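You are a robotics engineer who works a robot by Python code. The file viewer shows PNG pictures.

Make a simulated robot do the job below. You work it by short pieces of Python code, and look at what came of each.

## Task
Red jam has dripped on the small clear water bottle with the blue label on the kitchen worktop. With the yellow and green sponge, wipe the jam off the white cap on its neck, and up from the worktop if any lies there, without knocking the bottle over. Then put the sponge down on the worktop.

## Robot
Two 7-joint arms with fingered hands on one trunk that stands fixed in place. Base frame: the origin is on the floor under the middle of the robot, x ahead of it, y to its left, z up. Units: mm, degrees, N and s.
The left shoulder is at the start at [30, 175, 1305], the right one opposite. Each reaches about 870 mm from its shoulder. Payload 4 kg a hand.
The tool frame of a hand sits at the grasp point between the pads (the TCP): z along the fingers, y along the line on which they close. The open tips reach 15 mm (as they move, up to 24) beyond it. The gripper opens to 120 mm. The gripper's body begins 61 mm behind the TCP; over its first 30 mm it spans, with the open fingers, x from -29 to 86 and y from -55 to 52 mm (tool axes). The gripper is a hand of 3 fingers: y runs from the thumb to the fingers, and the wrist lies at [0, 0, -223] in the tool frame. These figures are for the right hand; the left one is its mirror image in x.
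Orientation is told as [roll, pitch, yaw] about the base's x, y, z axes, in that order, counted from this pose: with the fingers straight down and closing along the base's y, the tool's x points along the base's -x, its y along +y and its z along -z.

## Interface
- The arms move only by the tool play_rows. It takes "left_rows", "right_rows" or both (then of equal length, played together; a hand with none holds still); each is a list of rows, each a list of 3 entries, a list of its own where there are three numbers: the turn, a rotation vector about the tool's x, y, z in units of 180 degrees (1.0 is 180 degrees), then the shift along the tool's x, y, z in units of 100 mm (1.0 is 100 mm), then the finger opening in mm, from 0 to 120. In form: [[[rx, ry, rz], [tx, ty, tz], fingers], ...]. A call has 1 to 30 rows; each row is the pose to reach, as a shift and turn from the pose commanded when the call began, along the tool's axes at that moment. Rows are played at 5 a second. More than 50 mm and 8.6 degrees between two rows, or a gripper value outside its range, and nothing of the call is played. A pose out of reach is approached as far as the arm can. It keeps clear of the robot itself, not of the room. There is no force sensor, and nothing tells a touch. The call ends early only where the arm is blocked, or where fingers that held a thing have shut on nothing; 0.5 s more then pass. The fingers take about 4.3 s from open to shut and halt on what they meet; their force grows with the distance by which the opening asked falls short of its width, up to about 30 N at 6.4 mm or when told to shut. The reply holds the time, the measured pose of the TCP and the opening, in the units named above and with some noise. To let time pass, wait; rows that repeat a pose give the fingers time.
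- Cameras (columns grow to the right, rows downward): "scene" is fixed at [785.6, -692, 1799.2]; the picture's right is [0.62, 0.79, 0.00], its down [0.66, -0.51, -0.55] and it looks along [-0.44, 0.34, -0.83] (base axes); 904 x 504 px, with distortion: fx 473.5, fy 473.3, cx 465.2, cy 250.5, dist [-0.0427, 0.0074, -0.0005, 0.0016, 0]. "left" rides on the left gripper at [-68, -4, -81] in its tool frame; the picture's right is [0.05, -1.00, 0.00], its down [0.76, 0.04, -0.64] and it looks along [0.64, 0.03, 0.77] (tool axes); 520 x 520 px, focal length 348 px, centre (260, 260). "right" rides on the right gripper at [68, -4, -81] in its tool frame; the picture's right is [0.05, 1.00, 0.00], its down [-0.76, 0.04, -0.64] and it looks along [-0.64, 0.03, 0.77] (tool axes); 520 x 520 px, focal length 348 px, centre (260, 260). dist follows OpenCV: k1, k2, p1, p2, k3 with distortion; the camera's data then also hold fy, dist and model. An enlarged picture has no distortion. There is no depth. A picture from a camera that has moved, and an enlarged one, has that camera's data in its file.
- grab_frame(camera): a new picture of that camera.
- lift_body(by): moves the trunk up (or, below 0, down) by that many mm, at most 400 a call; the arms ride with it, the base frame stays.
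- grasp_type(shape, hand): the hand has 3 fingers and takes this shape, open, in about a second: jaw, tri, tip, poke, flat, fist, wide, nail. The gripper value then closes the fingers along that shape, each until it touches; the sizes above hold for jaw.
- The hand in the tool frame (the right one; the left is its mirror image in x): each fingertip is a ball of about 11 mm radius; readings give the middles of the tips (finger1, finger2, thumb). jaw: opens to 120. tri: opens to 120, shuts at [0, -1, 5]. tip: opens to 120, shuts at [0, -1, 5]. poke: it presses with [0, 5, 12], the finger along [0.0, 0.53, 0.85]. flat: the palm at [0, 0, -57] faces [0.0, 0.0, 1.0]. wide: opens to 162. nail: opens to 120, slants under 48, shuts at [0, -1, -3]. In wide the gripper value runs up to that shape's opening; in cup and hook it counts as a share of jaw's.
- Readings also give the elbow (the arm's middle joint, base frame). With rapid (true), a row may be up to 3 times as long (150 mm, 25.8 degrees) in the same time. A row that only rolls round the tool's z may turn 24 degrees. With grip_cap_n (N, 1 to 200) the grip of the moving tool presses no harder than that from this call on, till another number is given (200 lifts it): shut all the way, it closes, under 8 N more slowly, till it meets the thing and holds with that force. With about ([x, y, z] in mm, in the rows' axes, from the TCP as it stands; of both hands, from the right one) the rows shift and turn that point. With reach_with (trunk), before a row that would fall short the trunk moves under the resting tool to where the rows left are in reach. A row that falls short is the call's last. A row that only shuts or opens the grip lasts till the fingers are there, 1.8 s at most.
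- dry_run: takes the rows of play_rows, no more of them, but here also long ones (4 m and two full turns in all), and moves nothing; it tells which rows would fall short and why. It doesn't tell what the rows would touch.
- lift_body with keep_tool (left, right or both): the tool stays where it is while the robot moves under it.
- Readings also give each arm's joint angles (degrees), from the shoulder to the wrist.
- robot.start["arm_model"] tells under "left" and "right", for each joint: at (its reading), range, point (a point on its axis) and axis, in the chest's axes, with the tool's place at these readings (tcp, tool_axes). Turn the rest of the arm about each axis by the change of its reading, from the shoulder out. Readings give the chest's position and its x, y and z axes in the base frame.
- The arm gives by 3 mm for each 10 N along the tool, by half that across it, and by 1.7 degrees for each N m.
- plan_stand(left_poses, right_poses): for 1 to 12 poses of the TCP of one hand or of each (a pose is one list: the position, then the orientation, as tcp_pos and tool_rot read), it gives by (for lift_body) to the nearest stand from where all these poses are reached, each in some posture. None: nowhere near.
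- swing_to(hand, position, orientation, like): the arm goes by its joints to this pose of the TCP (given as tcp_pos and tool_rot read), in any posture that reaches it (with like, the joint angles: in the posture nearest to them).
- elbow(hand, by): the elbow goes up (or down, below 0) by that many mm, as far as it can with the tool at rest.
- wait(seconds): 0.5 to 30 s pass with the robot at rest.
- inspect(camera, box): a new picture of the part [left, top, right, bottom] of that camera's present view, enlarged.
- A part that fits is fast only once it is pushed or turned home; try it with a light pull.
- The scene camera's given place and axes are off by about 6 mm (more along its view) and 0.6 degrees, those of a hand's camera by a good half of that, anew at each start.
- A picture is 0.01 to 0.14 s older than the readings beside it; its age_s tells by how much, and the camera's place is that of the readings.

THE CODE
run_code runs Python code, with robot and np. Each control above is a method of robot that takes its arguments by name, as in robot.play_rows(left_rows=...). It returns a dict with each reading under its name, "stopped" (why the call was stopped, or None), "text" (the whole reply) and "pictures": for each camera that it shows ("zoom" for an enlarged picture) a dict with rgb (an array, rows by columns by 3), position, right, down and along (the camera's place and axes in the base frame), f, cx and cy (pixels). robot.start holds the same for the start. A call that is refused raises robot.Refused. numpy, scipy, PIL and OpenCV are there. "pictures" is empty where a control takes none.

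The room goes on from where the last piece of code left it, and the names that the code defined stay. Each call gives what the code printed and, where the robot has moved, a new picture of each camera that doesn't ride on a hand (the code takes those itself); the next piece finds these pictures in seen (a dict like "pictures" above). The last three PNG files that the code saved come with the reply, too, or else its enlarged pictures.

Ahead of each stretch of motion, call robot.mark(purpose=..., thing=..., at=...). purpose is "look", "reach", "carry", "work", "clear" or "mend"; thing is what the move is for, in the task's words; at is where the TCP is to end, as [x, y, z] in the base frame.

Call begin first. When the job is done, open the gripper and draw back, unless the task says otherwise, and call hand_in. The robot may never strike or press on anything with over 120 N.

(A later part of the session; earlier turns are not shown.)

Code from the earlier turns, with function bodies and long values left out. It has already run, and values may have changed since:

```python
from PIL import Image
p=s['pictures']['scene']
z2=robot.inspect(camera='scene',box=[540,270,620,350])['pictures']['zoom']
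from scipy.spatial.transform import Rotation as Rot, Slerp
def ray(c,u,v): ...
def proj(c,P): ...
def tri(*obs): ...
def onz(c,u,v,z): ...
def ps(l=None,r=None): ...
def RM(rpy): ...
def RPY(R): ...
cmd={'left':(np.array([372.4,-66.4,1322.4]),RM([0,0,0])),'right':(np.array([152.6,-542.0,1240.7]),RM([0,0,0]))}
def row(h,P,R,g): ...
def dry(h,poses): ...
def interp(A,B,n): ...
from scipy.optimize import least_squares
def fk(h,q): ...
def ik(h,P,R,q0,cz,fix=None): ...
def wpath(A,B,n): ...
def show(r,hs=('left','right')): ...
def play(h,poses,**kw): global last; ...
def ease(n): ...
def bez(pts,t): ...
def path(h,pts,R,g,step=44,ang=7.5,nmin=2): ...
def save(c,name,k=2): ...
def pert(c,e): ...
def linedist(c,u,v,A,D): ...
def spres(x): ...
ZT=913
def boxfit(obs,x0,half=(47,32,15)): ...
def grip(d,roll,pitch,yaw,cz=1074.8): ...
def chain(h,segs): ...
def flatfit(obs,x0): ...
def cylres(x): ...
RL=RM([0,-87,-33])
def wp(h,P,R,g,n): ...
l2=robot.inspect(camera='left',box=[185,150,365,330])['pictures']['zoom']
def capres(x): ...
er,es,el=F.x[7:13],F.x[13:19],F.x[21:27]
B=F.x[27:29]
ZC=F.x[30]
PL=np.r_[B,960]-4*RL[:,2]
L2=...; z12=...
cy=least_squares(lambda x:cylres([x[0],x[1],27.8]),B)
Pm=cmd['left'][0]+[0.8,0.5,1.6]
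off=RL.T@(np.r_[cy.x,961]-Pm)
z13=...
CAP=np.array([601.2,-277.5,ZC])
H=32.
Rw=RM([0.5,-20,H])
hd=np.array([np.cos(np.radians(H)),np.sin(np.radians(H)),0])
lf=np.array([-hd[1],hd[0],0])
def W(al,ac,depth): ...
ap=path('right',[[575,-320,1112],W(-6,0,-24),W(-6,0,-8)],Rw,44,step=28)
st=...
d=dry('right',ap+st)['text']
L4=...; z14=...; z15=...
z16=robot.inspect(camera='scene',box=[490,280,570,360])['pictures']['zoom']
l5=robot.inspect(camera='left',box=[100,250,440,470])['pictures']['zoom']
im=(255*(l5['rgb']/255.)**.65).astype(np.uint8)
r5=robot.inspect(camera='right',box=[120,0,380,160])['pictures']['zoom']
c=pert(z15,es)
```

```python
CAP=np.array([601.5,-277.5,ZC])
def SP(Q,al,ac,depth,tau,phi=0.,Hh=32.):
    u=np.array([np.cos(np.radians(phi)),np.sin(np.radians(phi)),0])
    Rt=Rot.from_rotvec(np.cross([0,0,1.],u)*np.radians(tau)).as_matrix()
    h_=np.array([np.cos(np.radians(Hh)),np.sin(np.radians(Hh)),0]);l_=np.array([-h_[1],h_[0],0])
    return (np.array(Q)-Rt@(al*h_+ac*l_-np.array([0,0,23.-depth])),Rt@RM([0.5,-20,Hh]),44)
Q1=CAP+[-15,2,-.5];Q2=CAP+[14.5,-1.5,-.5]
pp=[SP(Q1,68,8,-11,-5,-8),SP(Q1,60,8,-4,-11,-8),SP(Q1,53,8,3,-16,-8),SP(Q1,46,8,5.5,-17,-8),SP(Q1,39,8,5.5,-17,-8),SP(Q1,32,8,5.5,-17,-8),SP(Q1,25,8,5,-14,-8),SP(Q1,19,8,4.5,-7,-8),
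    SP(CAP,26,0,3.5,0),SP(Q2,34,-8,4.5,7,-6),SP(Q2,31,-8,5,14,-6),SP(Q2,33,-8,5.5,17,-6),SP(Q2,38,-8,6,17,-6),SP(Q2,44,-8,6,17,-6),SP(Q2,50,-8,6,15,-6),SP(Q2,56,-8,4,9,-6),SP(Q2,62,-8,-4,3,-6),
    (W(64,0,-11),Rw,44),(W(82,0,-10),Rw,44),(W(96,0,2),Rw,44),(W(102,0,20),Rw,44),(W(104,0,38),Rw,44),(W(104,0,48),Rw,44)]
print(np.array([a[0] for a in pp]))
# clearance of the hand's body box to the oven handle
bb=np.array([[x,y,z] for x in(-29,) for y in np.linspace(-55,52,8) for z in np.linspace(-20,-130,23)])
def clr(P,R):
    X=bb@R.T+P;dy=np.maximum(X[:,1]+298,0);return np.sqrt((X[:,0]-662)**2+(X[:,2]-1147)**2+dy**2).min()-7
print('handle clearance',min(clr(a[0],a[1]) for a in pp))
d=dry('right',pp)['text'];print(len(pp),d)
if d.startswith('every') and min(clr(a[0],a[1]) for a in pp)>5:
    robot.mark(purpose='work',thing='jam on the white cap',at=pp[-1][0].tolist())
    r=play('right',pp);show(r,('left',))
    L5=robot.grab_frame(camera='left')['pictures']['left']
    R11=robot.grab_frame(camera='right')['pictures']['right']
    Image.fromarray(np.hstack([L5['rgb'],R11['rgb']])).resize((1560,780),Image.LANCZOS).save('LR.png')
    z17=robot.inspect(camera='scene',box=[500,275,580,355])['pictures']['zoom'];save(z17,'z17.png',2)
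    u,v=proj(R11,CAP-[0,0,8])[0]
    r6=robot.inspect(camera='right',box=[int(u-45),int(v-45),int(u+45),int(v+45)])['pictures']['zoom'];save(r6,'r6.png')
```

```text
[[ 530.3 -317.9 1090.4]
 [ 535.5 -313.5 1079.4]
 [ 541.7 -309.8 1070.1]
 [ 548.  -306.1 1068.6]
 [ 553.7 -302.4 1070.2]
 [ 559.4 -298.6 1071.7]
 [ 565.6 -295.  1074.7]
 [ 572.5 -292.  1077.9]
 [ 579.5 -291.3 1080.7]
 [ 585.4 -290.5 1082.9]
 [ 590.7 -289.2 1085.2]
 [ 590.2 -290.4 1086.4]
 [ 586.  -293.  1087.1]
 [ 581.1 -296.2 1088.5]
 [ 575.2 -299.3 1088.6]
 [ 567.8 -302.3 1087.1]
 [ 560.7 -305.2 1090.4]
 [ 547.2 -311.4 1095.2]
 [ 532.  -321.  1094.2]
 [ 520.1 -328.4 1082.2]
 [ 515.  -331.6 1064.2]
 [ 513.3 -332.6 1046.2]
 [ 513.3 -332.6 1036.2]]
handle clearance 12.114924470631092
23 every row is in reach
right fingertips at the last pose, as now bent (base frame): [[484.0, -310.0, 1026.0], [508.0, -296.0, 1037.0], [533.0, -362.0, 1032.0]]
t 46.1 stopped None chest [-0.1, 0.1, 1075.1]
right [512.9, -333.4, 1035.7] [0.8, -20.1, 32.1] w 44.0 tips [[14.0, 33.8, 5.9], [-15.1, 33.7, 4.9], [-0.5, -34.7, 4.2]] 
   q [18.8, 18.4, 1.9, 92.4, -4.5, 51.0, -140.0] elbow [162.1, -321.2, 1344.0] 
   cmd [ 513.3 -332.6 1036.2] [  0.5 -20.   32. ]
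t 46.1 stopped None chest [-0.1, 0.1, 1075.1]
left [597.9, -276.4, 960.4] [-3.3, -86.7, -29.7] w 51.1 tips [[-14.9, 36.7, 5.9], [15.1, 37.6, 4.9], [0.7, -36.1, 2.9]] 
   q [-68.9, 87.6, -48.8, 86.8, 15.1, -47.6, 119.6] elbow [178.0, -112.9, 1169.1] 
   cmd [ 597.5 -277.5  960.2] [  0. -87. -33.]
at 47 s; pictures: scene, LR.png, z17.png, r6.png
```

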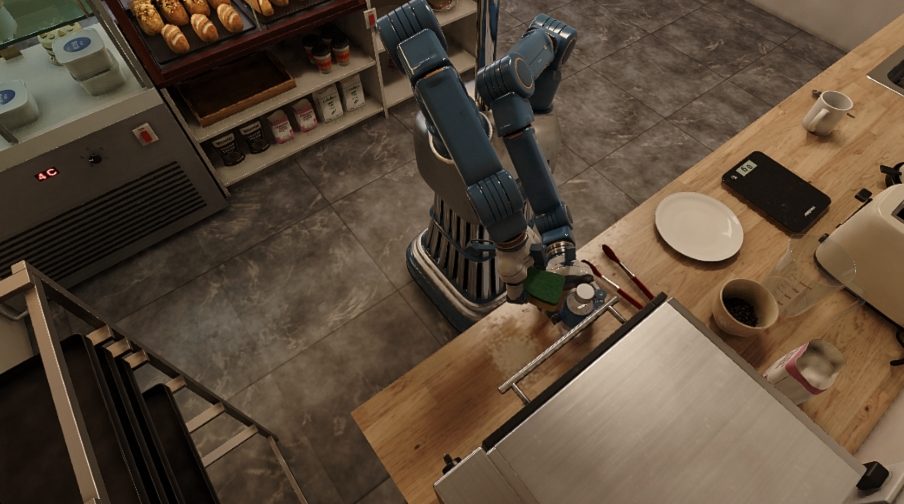

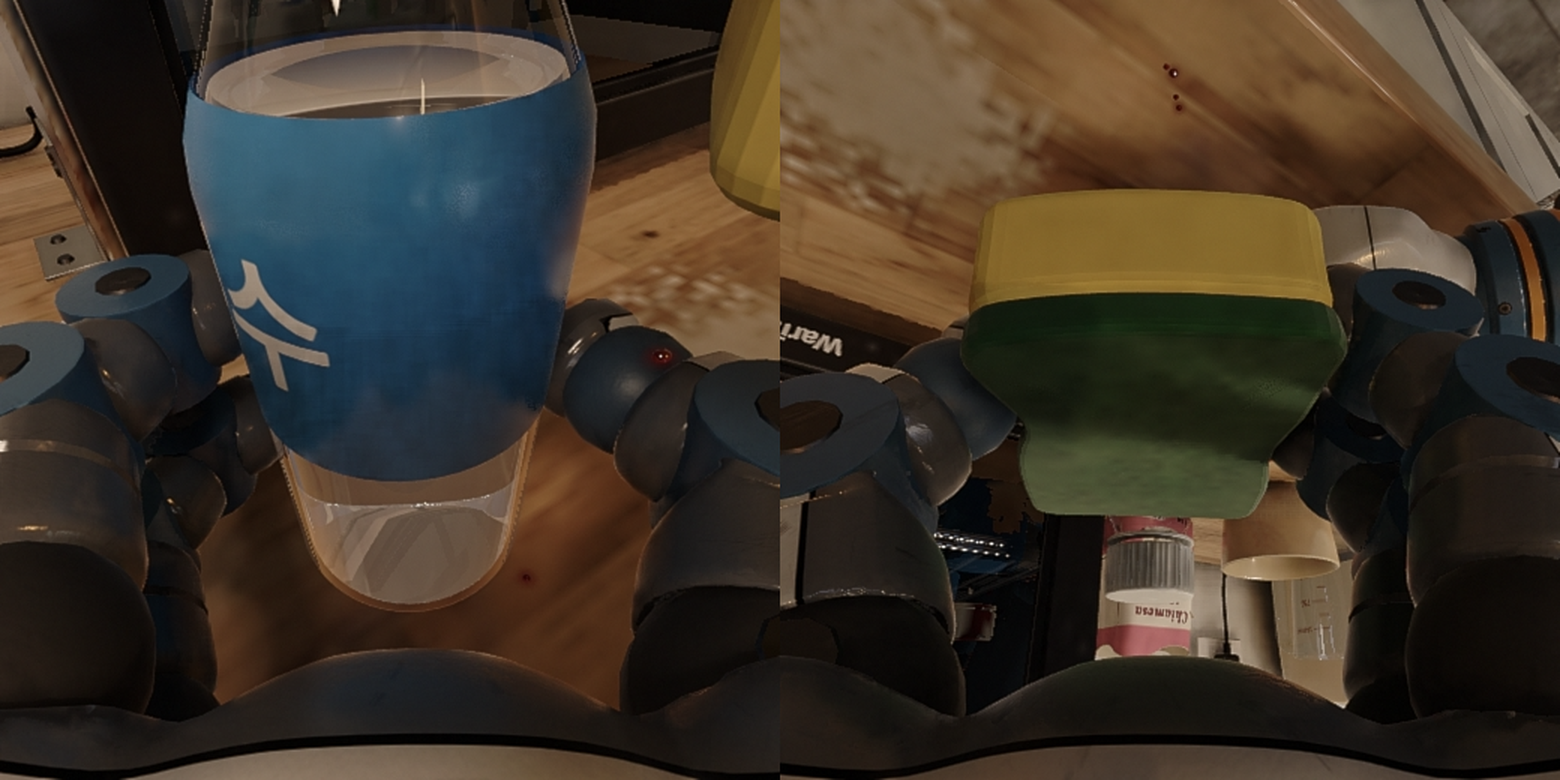

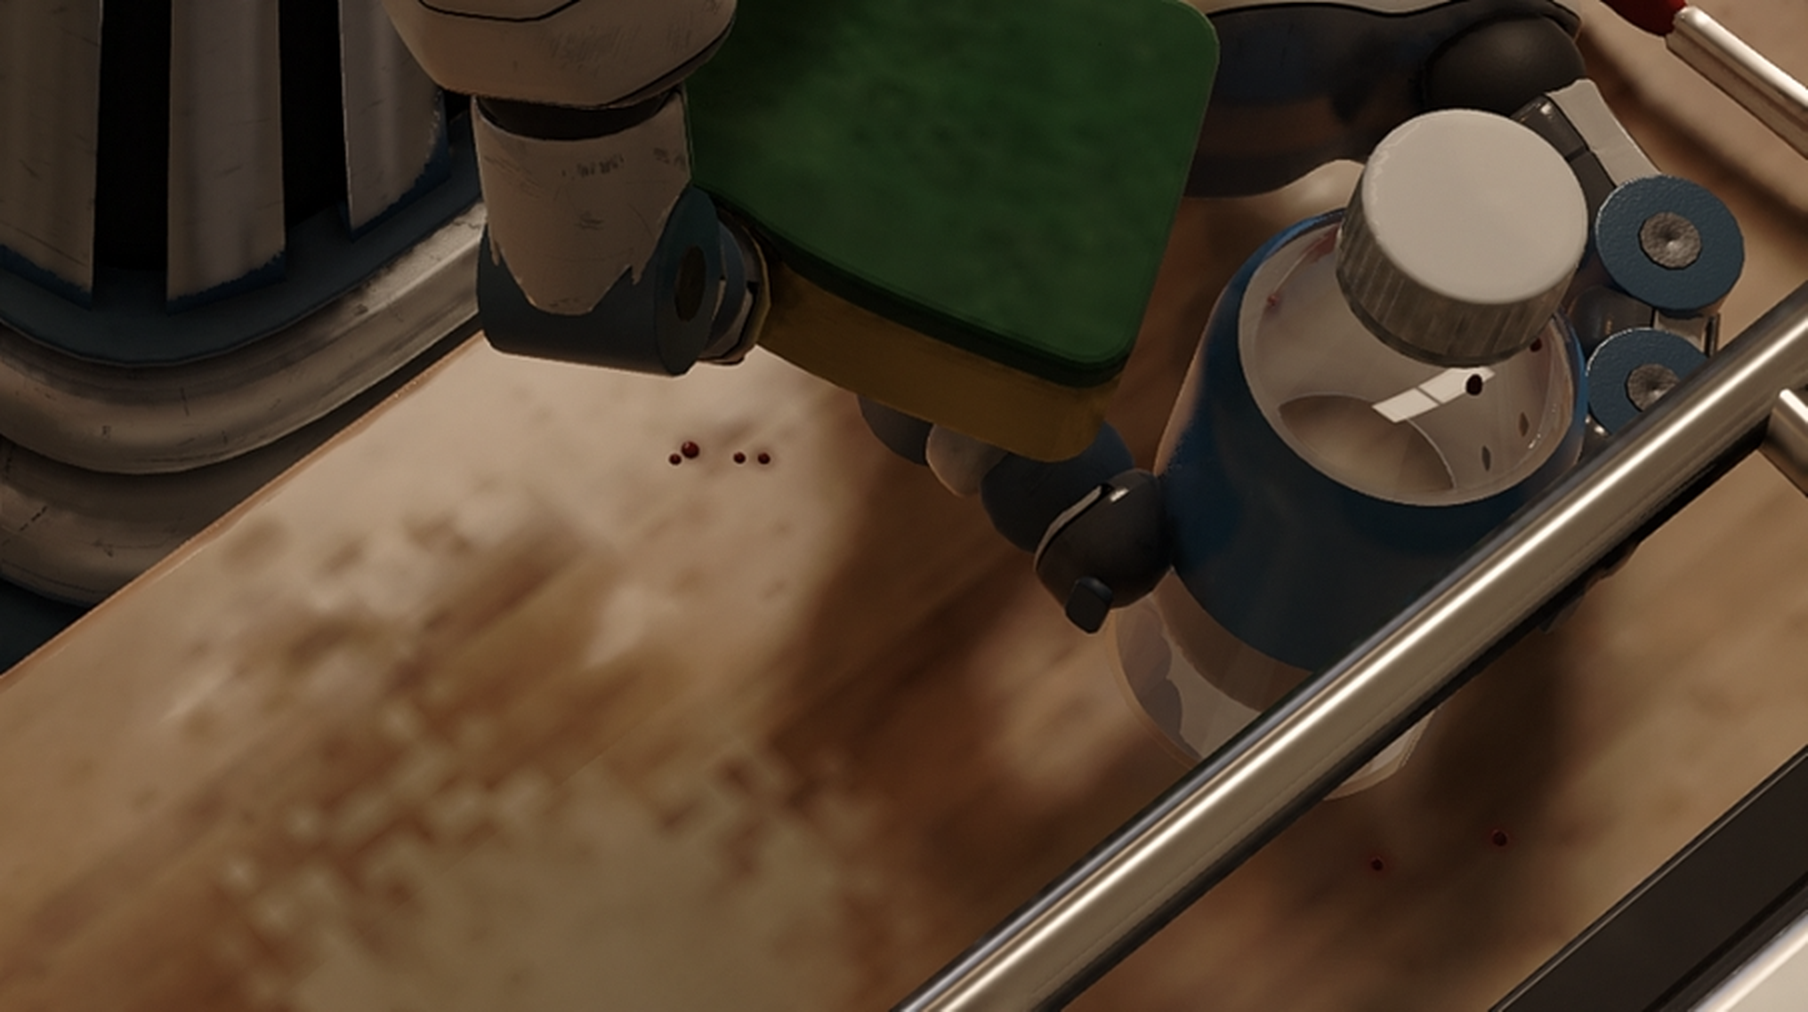

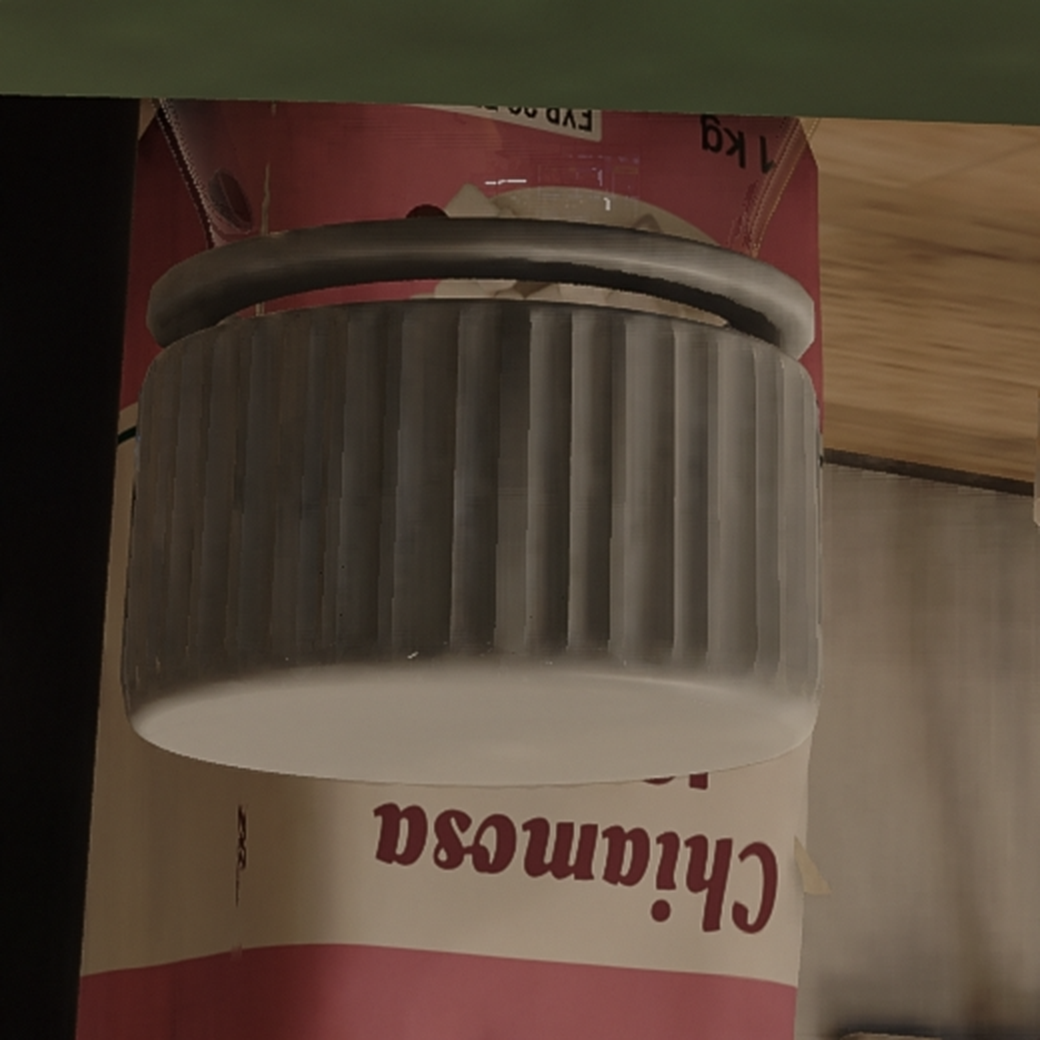

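```python
c=pert(z17,es)
DR=[onz(c,u/2,v/2,ZT+1.5) for u,v in((675,459),(690,450),(740,458),(764,458),(1377,864),(1499,838))]
print(np.array(DR))
print('right cam',[onz(pert(R11,er),(u-780)/1.5,v/1.5,ZT+1.5) for u,v in((1166,67),(1174,73),(1176,97),(1179,107))])
print('shoulder spots',tri((c,1535/2,345/2),(pert(r6,er),425/2,218/2)),tri((c,1474/2,384/2),(pert(r6,er),230/2,200/2)))
print('in first picture',proj(pert(z2,es),DR))
def gam(a,g=.6): return (255*(a/255.)**g).astype(np.uint8)
Image.fromarray(gam(z2['rgb'][60:506,220:680])).resize((1380,1338),Image.LANCZOS).save('a.png')
z18=robot.inspect(camera='scene',box=[545,285,635,365])['pictures']['zoom']
Image.fromarray(gam(z18['rgb'],.7)).resize((1808,1012),Image.LANCZOS).save('b.png')
r7=robot.inspect(camera='right',box=[150,0,400,160])['pictures']['zoom']
Image.fromarray(gam(r7['rgb'],.75)).resize((1040,1040),Image.LANCZOS).save('c.png')
```

```text
[[ 517.2 -332.4  914.5]
 [ 517.5 -329.4  914.5]
 [ 523.6 -323.9  914.5]
 [ 526.  -320.8  914.5]
 [ 637.5 -292.4  914.5]
 [ 646.3 -274.1  914.5]]
right cam [array([ 516.5, -332. ,  914.5]), array([ 516.5, -328.7,  914.5]), array([ 522.6, -323.5,  914.5]), array([ 524.9, -320.6,  914.5])]
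shoulder spots (array([ 615.9, -272.2, 1034.5]), [0.0, 0.0]) (array([ 615.2, -284.3, 1035.7]), [0.0, 0.0])
in first picture [[ 84.8 260.6]
 [ 92.3 256.1]
 [117.3 260.1]
 [129.3 260.1]
 [435.5 462.9]
 [496.4 449.9]]
at 50 s; pictures: a.png, b.png, c.png
```

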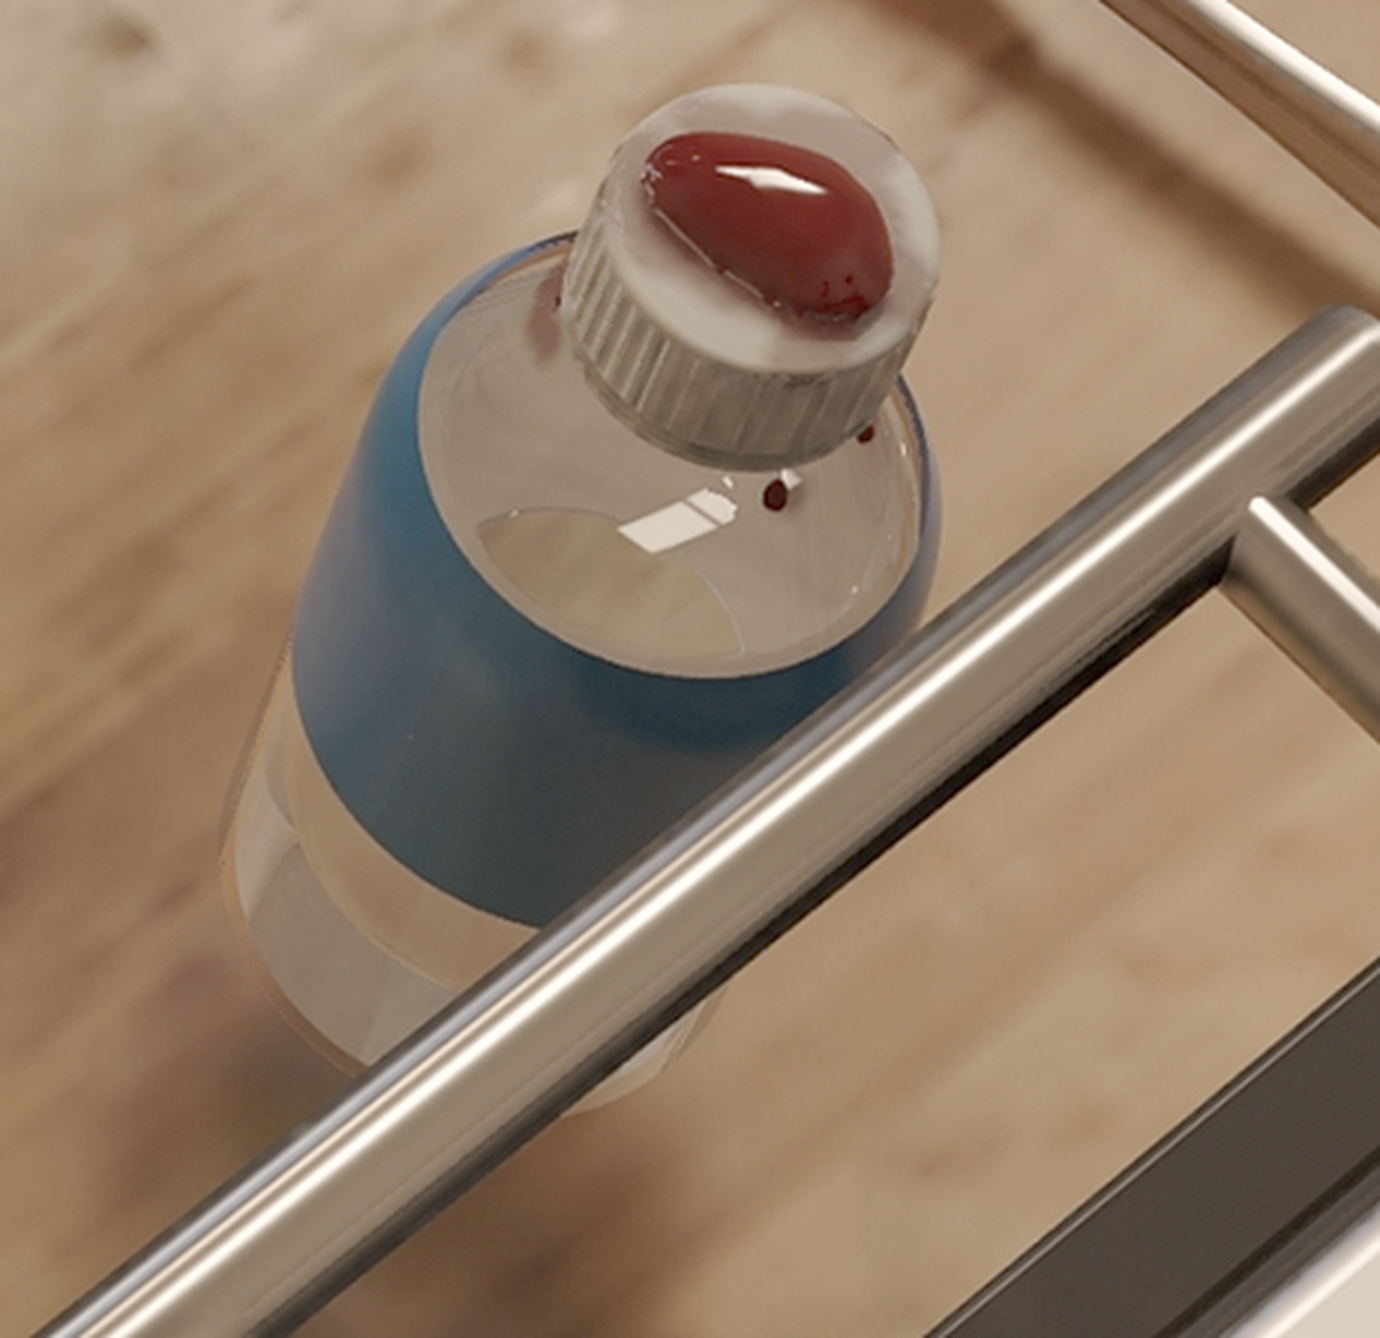

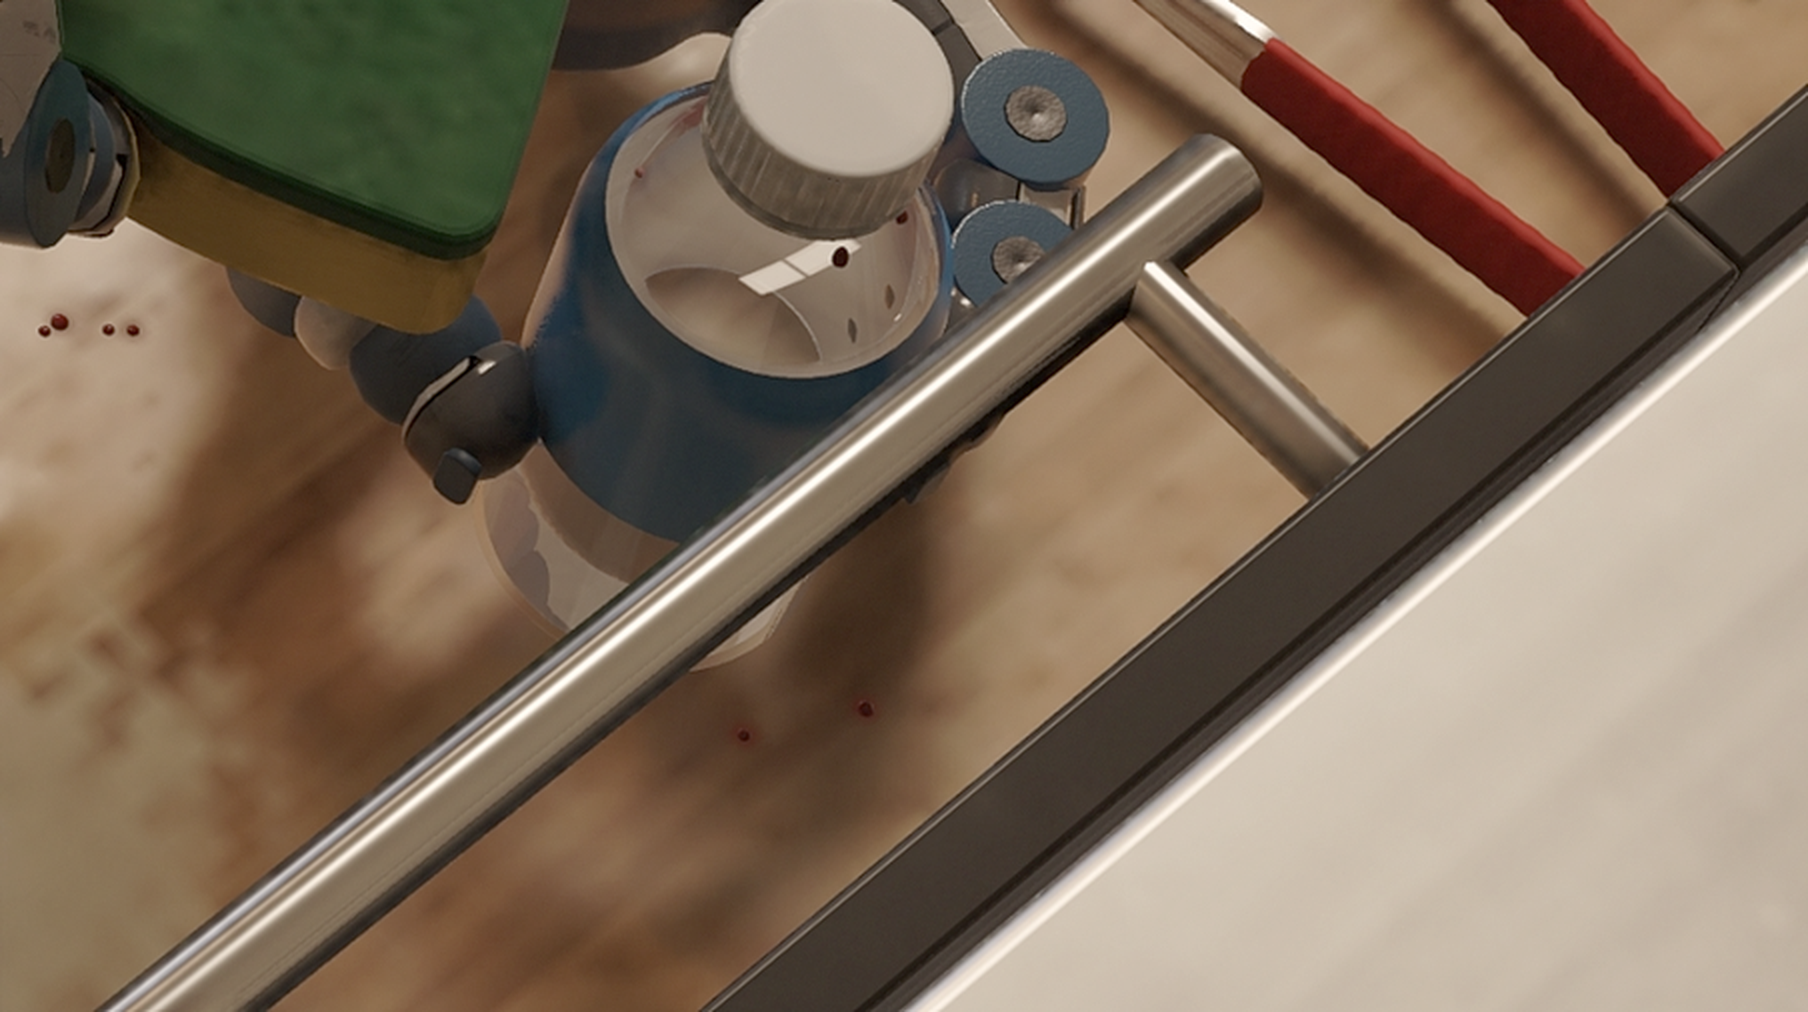

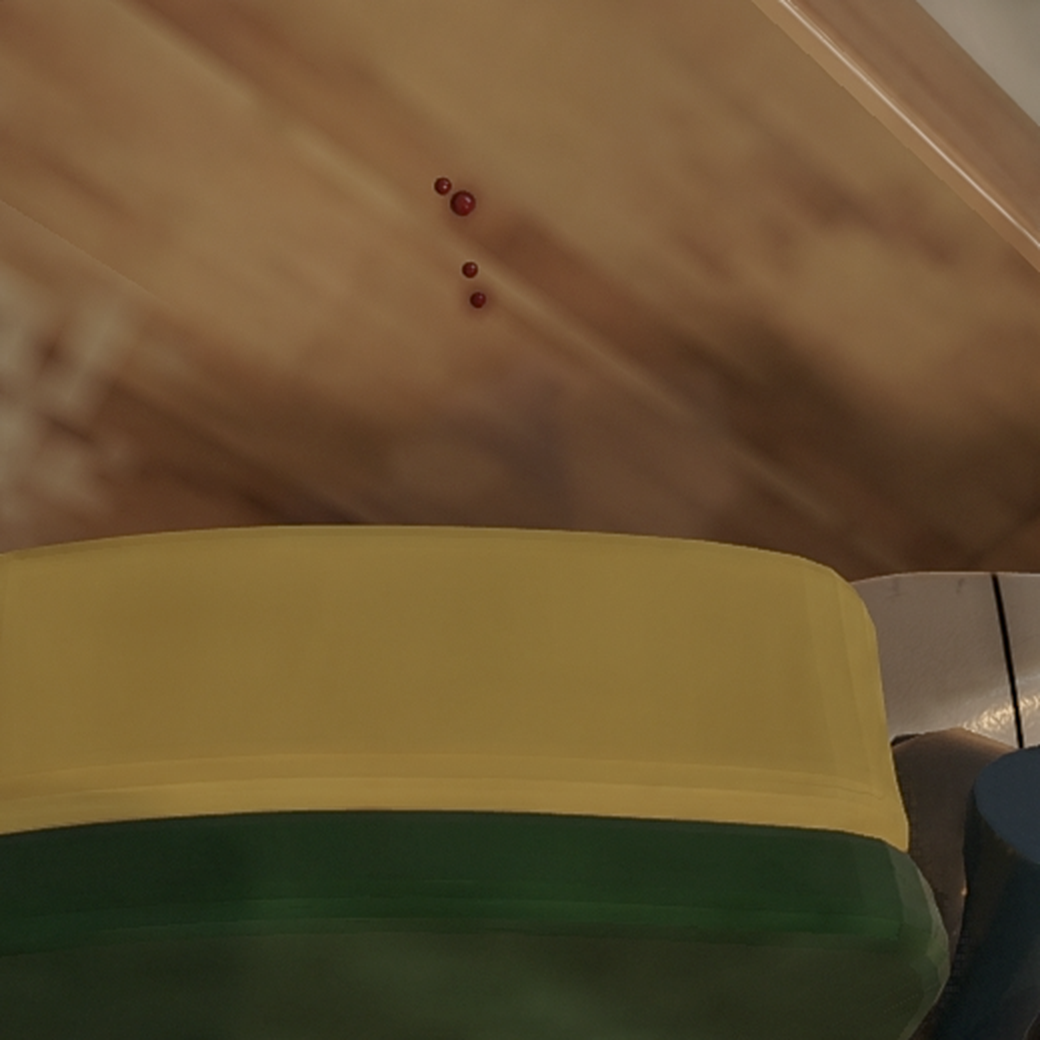

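```python
l6=robot.inspect(camera='left',box=[110,0,410,110])['pictures']['zoom']
Image.fromarray(gam(l6['rgb'],.6)).resize((1040,1040),Image.LANCZOS).save('a.png')
z19=robot.inspect(camera='scene',box=[562,282,598,320])['pictures']['zoom']
Image.fromarray(gam(z19['rgb'],.7)).resize((1808,1012),Image.LANCZOS).save('b.png')
r8=robot.inspect(camera='right',box=[150,0,400,160])['pictures']['zoom']
Image.fromarray(gam(r8['rgb'],.75)).save('c.png')
# bottle profile from the left camera's first view
c=pert(l2,el);ax0=np.r_[600.8,-279.7,0]
for u,v in((346,38),(318,98),(290,155),(262,200),(244,290),(660,32),(700,88),(740,142),(770,205),(785,290)):
    o,d=ray(c,u/2,v/2);t=((ax0[:2]-o[:2])@d[:2])/(d[:2]@d[:2]);Q=o+t*d;print(round(np.linalg.norm(Q[:2]-ax0[:2]),1),round(Q[2],1))
c=pert(r6,er)
for u,v in((147,310),(815,325),(140,390),(210,245),(160,100),(750,255),(815,120)):
    o,d=ray(c,u/2,v/2);t=((CAP[:2]-o[:2])@d[:2])/(d[:2]@d[:2]);Q=o+t*d;print('r6',round(np.linalg.norm(Q[:2]-CAP[:2]),1),round(Q[2],1))
```

```text
14.2 1038.0
17.5 1032.0
20.8 1026.2
24.1 1021.8
27.4 1011.3
14.5 1036.8
18.3 1031.1
22.4 1025.4
25.7 1018.4
28.0 1008.0
r6 16.3 1043.5
r6 15.6 1043.7
r6 16.4 1047.2
r6 13.5 1040.2
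r6 16.4 1033.4
r6 12.5 1040.3
r6 15.8 1033.8
at 50 s; pictures: a.png, b.png, c.png
```

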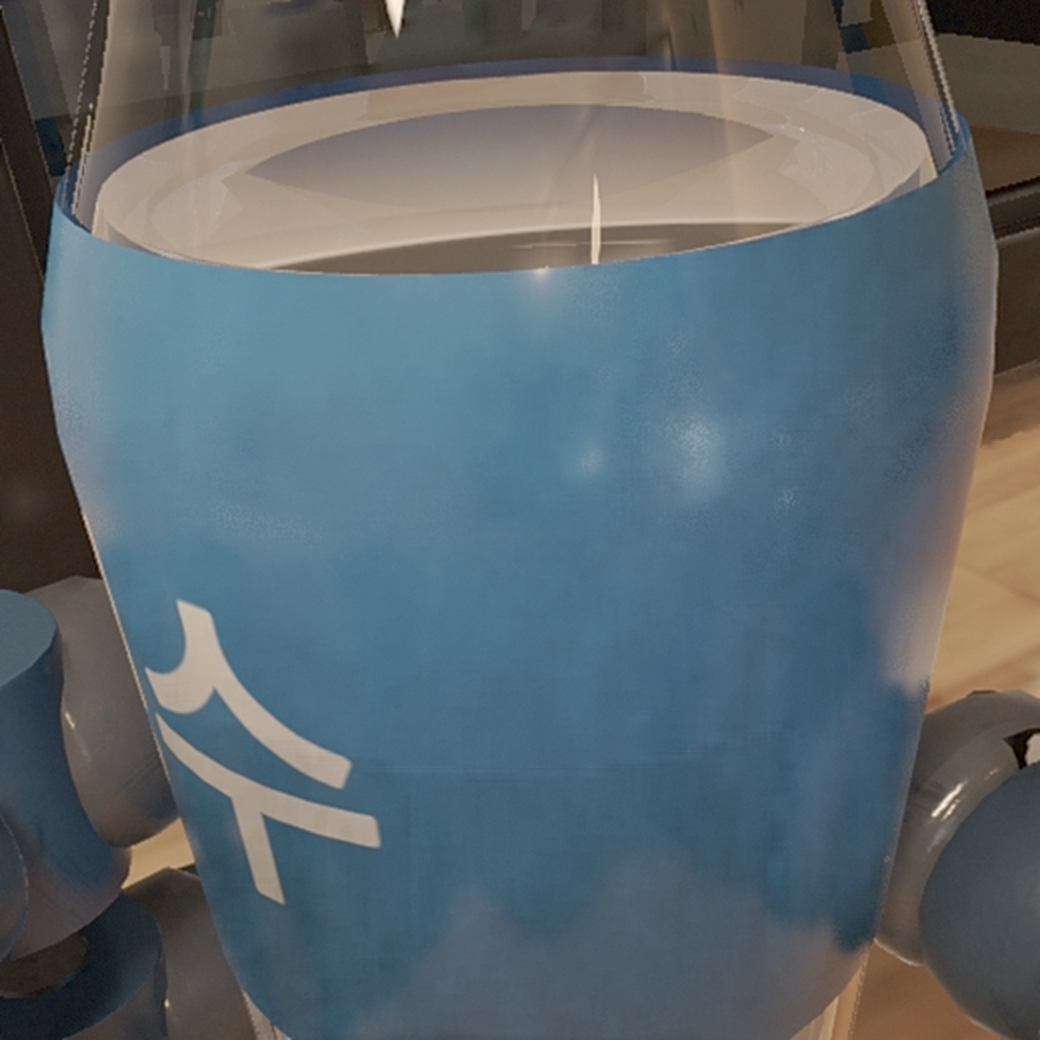

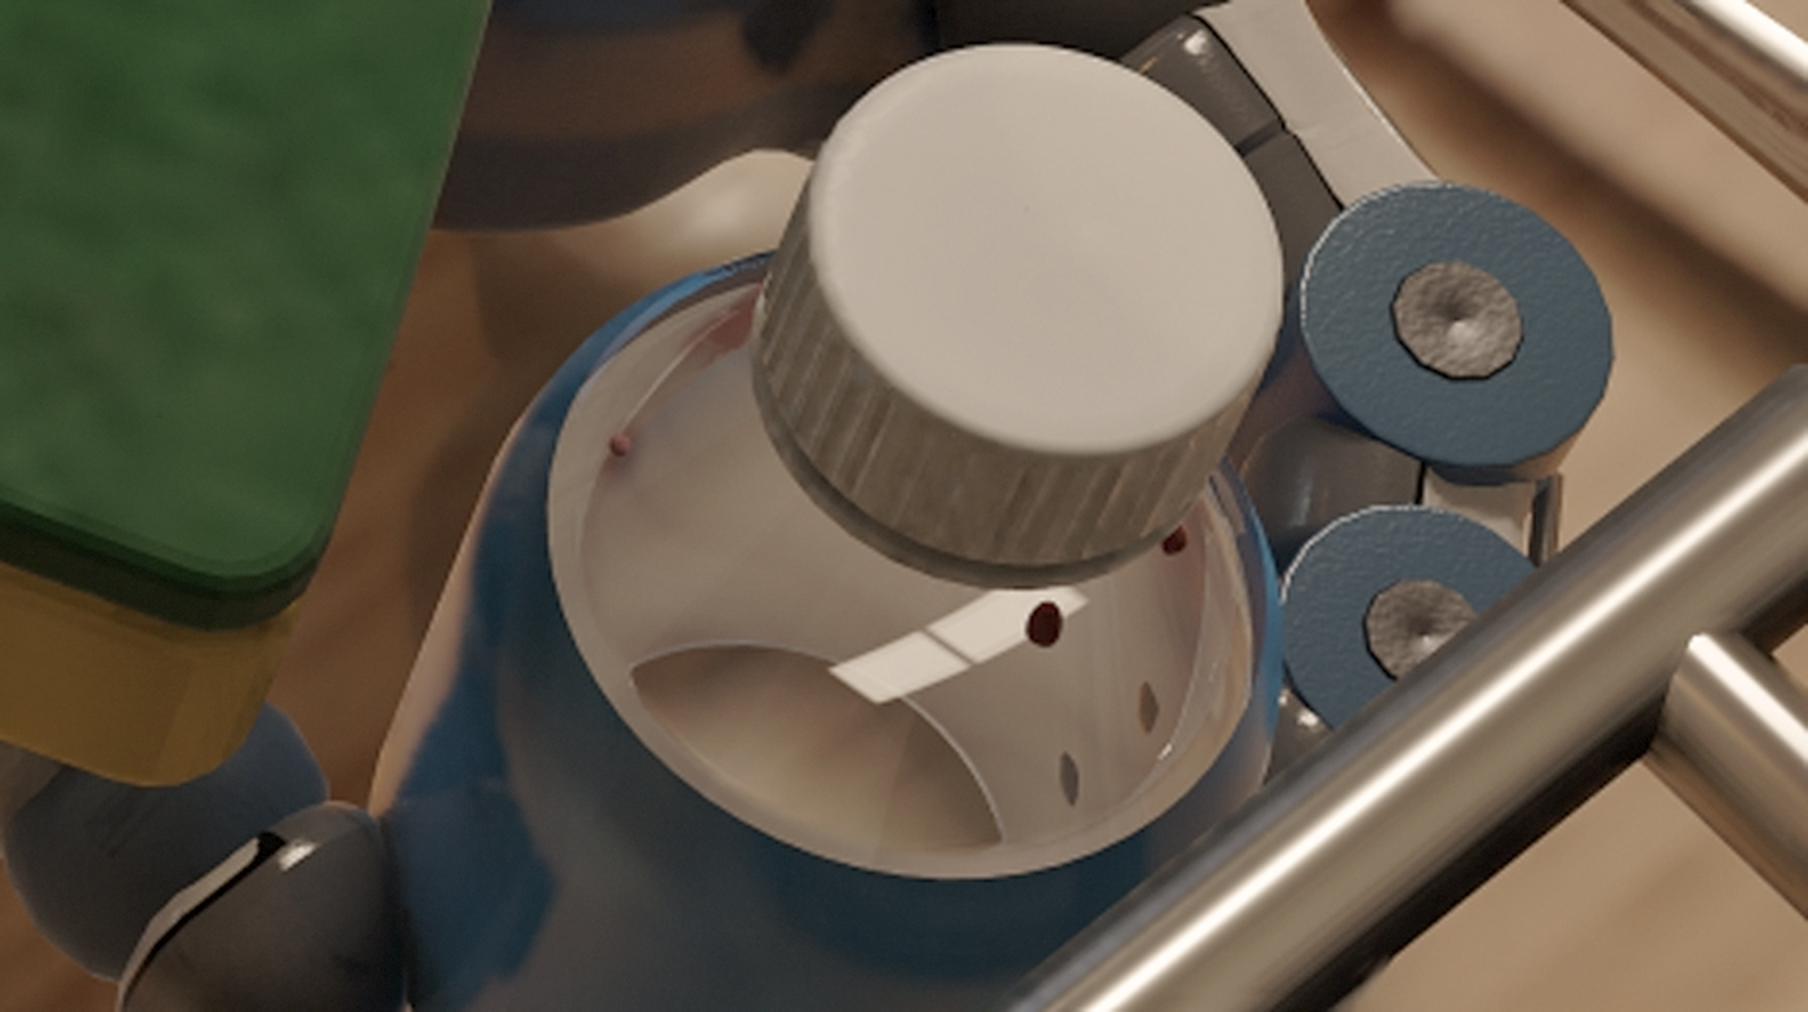

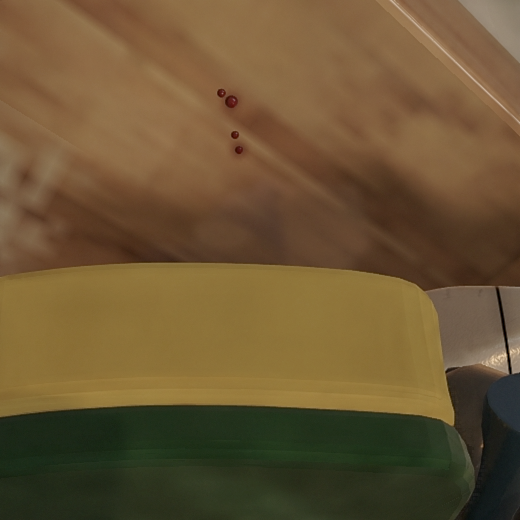

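```python
def U(a): return np.array([np.cos(np.radians(a)),np.sin(np.radians(a)),0])
def RZ(a): return Rot.from_euler('z',a,degrees=True).as_matrix()
AX=np.array([601.5,-277.5,0])
def LB(sh,dy): return (AX+sh+RZ(dy)@(PL-AX),RZ(dy)@RL,49)
def NK(sh,psi,Hh,rad,zb,tau): return SP(AX+sh+rad*U(psi)+[0,0,zb],56,25,0,tau,psi,Hh)
Ls=[];Rs=[]
def add(sh,dy,psi,Hh,rad,zb,tau):
    sh=np.array(sh,float);Ls.append(LB(sh,dy));Rs.append(NK(sh,psi,Hh,rad,zb,tau))
add([0,0,0],0,188,28,48,1017,2)
add([0,0,0],0,196,24,36,1022,5)
add([0,0,2],0,202,22,27,1026,7)
add([0,0,7],-1,206,22,22,1030,8)
n=14
for i in range(1,n+1):
    t=i/n
    add([-48*t,26*t*t,7+28*(1-(1-t)**2)],-1-57*t,206+121*t,22+34*t,19 if i>1 else 20,min(1033.3,1030+1.2*i),8)
add([-50,34,36],-56,322,55,27,1033,6)
# apart: the bottle goes aside, the sponge stays
keep=dict(cmd);cmd['left']=Ls[-1][:2];cmd['right']=Rs[-1][:2]
aside=LB(np.array([-42,108,40.]),-14)
l_=path('left',[aside[0]],aside[1],49,step=25)
r_=path('right',[[562,-335,1078]],RM([0.5,-20,40]),44,nmin=len(l_))
cmd.update(keep)
NL,NR=Ls,Rs
for a,b_ in zip(Ls+l_,Rs+r_): print(a[0],b_[0],RPY(b_[1]),round(clr(b_[0],b_[1])))
def dry2(Lp,Rp):
    try: return robot.dry_run(left_rows=[row('left',*q) for q in Lp],right_rows=[row('right',*q) for q in Rp])['text']
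    except robot.Refused as e: return 'refused '+str(e)
print(len(Ls),len(l_),len(r_),dry2(Ls+l_,Rs+r_))
```

```text
[ 597.5 -277.5  960.2] [ 515.5 -332.7 1038.4] [ -0.2 -21.9  28.3] 117
[ 597.5 -277.5  960.2] [ 524.2 -333.5 1040.4] [ -0.3 -24.9  24.3] 114
[ 597.5 -277.5  962.2] [ 531.7 -332.7 1044. ] [  0.5 -27.   22. ] 109
[ 597.5 -277.4  967.2] [ 536.8 -332.5 1051.8] [  1.1 -28.   21.7] 102
[ 594.1 -277.   971.1] [ 538.8 -336.1 1056.5] [  2.1 -27.9  23.8] 96
[ 590.7 -276.3  974.6] [ 540.2 -339.4 1061.1] [  3.  -27.7  25.8] 91
[ 587.3 -275.4  977.9] [ 541.3 -342.5 1065.3] [  4.  -27.3  27.9] 86
[ 583.9 -274.2  980.9] [ 542.7 -344.9 1068.3] [  4.8 -27.   30. ] 82
[ 580.6 -272.7  983.6] [ 544.4 -346.5 1071.1] [  5.6 -26.5  32.1] 77
[ 577.3 -271.   986.1] [ 546.3 -347.3 1073.8] [  6.4 -25.9  34.3] 72
[ 574.  -269.   988.2] [ 548.4 -347.3 1076.2] [  7.  -25.3  36.5] 67
[ 570.7 -266.8  990.1] [ 550.6 -346.4 1078.5] [  7.6 -24.6  38.7] 62
[ 567.5 -264.3  991.6] [ 552.8 -344.7 1080.6] [  8.1 -23.8  41. ] 57
[ 564.2 -261.6  992.9] [ 554.9 -342.1 1082.5] [  8.5 -23.1  43.4] 52
[ 561.  -258.6  993.9] [ 556.9 -338.7 1084.1] [  8.7 -22.2  45.7] 47
[ 557.8 -255.3  994.6] [ 558.7 -334.5 1085.6] [  8.9 -21.4  48.2] 43
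[ 554.6 -251.8  995.1] [ 560.2 -329.5 1086.8] [  9.  -20.5  50.6] 40
[ 551.4 -248.1  995.2] [ 561.3 -323.9 1087.7] [  9.  -19.7  53.1] 37
[ 549.3 -240.2  996.2] [ 562.9 -321.7 1089. ] [  6.9 -20.2  52.8] 37
[ 549.7 -235.   996.5] [ 562.8 -322.7 1088.2] [  6.4 -20.1  51.9] 38
[ 550.5 -226.6  997. ] [ 562.7 -324.2 1086.9] [  5.7 -20.1  50.4] 39
[ 551.4 -216.   997.6] [ 562.6 -326.2 1085.3] [  4.7 -20.   48.5] 41
[ 552.4 -204.3  998.2] [ 562.5 -328.4 1083.5] [  3.7 -19.9  46.4] 44
[ 553.5 -192.7  998.9] [ 562.3 -330.5 1081.7] [  2.7 -19.9  44.3] 46
[ 554.4 -182.1  999.5] [ 562.2 -332.5 1080.1] [  1.7 -19.9  42.4] 48
[ 555.1 -173.7  999.9] [ 562.1 -334.  1078.8] [  1.  -20.   40.9] 50
[ 555.6 -168.5 1000.2] [ 562. -335. 1078.] [  0.5 -20.   40. ] 51
19 8 8 every row is in reach
left fingertips at the last pose, as now bent (base frame): [[587.0, -148.0, 1015.0], [586.0, -146.0, 985.0], [532.0, -195.0, 1000.0]]
right fingertips at the last pose, as now bent (base frame): [[530.0, -317.0, 1068.0], [552.0, -299.0, 1079.0], [585.0, -361.0, 1074.0]]
at 50 s; pictures: scene
```

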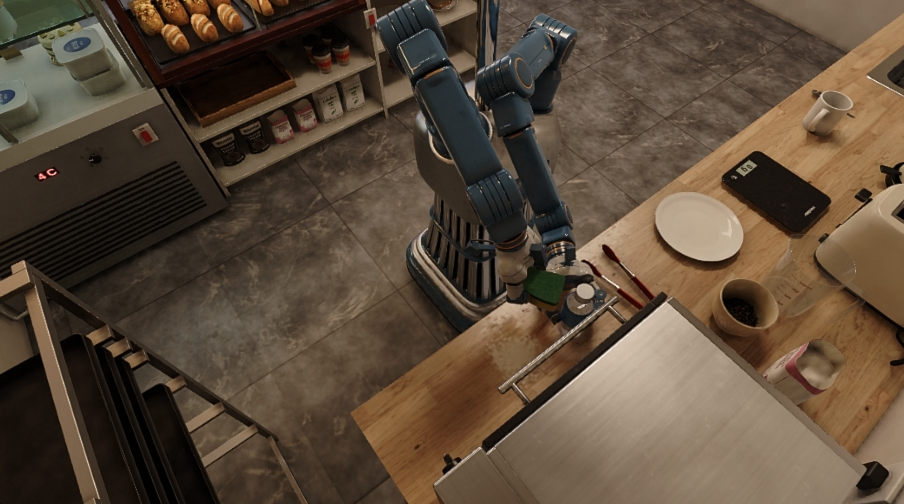

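```python
c=pert(z17,es);P0=cmd['right'][0]
def loc(Q): Q=Q-P0;return np.array([Q@hd,Q@lf,Q[2]])
print('top far edge',[loc(onz(c,u/2,v/2,P0[2]+7)) for u,v in((1215,70),(1170,230),(1130,335),(1185,2))])
print('bottom right edge',[loc(onz(c,u/2,v/2,P0[2]-22)) for u,v in((1040,459),(900,408),(780,360))])
c=pert(R11,er);print('right cam far top edge at along 62')
for u,v in((1060,514),(1150,517),(1235,518)):
    o,d=ray(c,(u-780)/1.5,v/1.5);t=(62-(o-P0)@hd)/(d@hd);print(loc(o+t*d))
o,d=ray(c,(1262-780)/1.5,495/1.5);t=(52-(o-P0)@hd)/(d@hd);print('left',loc(o+t*d))
o,d=ray(c,(1028-780)/1.5,495/1.5);t=(52-(o-P0)@hd)/(d@hd);print('right',loc(o+t*d))
```

```text
top far edge [array([65.2, 20. ,  7. ]), array([65.3, -8. ,  7. ]), array([ 64. , -26.3,   7. ]), array([58.4, 29.8,  7. ])]
bottom right edge [array([ 57.4, -34.2, -22. ]), array([ 36.2, -33.2, -22. ]), array([ 17.6, -31.7, -22. ])]
right cam far top edge at along 62
[ 62.  -28.1   9.4]
[62.  -1.5  9.7]
[62.  24.   9.4]
left [52.  30.3  5.5]
right [ 52.  -36.    7.2]
at 50 s; pictures: none, as the robot has not moved
```

```python
def NK(sh,psi,Hh,rad,zb,tau): return SP(AX+sh+rad*U(psi)+[0,0,zb],57.5,23.2,1,tau,psi,Hh)
Ls=[];Rs=[]
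add([0,0,0],0,188,28,46,1017,2)
add([0,0,0],0,196,24,36,1022,5)
add([0,0,2],0,202,22,28,1026,7)
add([0,0,7],-1,206,22,23,1030,8)
for i in range(1,n+1):
    t=i/n
    add([-48*t,26*t*t,7+28*(1-(1-t)**2)],-1-58*t,206+122*t,22+35*t,max(19,21-.5*i),min(1033.,1030+1.2*i),8)
add([-50,34,36],-57,324,56,26,1033,6)
keep=dict(cmd);cmd['left']=Ls[-1][:2];cmd['right']=Rs[-1][:2]
l_=path('left',[aside[0]],aside[1],49,step=25)
r_=path('right',[[560,-330,1072]],RM([0.5,-20,34]),44,nmin=len(l_))
cmd.update(keep)
def play2(Lp,Rp,**kw):
    r=robot.play_rows(left_rows=[row('left',*q) for q in Lp],right_rows=[row('right',*q) for q in Rp],**kw)
    cmd['left']=(np.array(Lp[-1][0]),Lp[-1][1]);cmd['right']=(np.array(Rp[-1][0]),Rp[-1][1]);show(r)
    if r['stopped']: print(r['text'])
    return r
d=dry2(Ls+l_,Rs+r_);print(len(Ls+l_),d)
if d.startswith('every'):
    robot.mark(purpose='work',thing='jam on the neck of the water bottle',at=r_[-1][0].tolist())
    r=play2(Ls+l_,Rs+r_)
    L6=robot.grab_frame(camera='left')['pictures']['left']
    R12=robot.grab_frame(camera='right')['pictures']['right']
    Image.fromarray(np.hstack([L6['rgb'],R12['rgb']])).resize((1560,780),Image.LANCZOS).save('LR.png')
    u,v=proj(p,AX+[-42,108,1075])[0]
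    z20=robot.inspect(camera='scene',box=[int(u-20),int(v-20),int(u+20),int(v+20)])['pictures']['zoom']
    Image.fromarray(gam(z20['rgb'],.7)).resize((1356,759),Image.LANCZOS).save('b.png')
    z21=robot.inspect(camera='scene',box=[500,275,610,365])['pictures']['zoom']
    Image.fromarray(gam(z21['rgb'],.7)).resize((1808,1012),Image.LANCZOS).save('c.png')
```

```text
27 every row is in reach
left fingertips at the last pose, as now bent (base frame): [[587.0, -148.0, 1015.0], [586.0, -146.0, 985.0], [532.0, -195.0, 1000.0]]
right fingertips at the last pose, as now bent (base frame): [[530.0, -309.0, 1062.0], [554.0, -293.0, 1073.0], [580.0, -358.0, 1068.0]]
t 56.0 stopped None chest [0.0, 0.1, 1075.1]
left [556.1, -168.0, 1000.3] [-4.2, -86.9, -42.8] w 51.2 tips [[-14.9, 36.7, 5.9], [15.9, 37.1, 5.4], [0.7, -36.1, 2.9]] 
   q [-63.3, 73.3, -53.1, 111.5, -15.2, -75.5, 128.3] elbow [206.0, -60.6, 1241.3] 
   cmd [ 555.6 -168.5 1000.2] [  0. -87. -47.]
right [559.6, -330.1, 1071.0] [0.6, -20.0, 33.9] w 44.0 tips [[14.0, 33.8, 5.9], [-15.1, 33.7, 4.9], [-0.5, -34.7, 4.2]] 
   q [16.0, 25.0, 2.9, 76.1, -5.8, 61.2, -138.3] elbow [197.0, -313.9, 1331.5] 
   cmd [ 560. -330. 1072.] [  0.5 -20.   34. ]
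at 57 s; pictures: scene, LR.png, b.png, c.png
```

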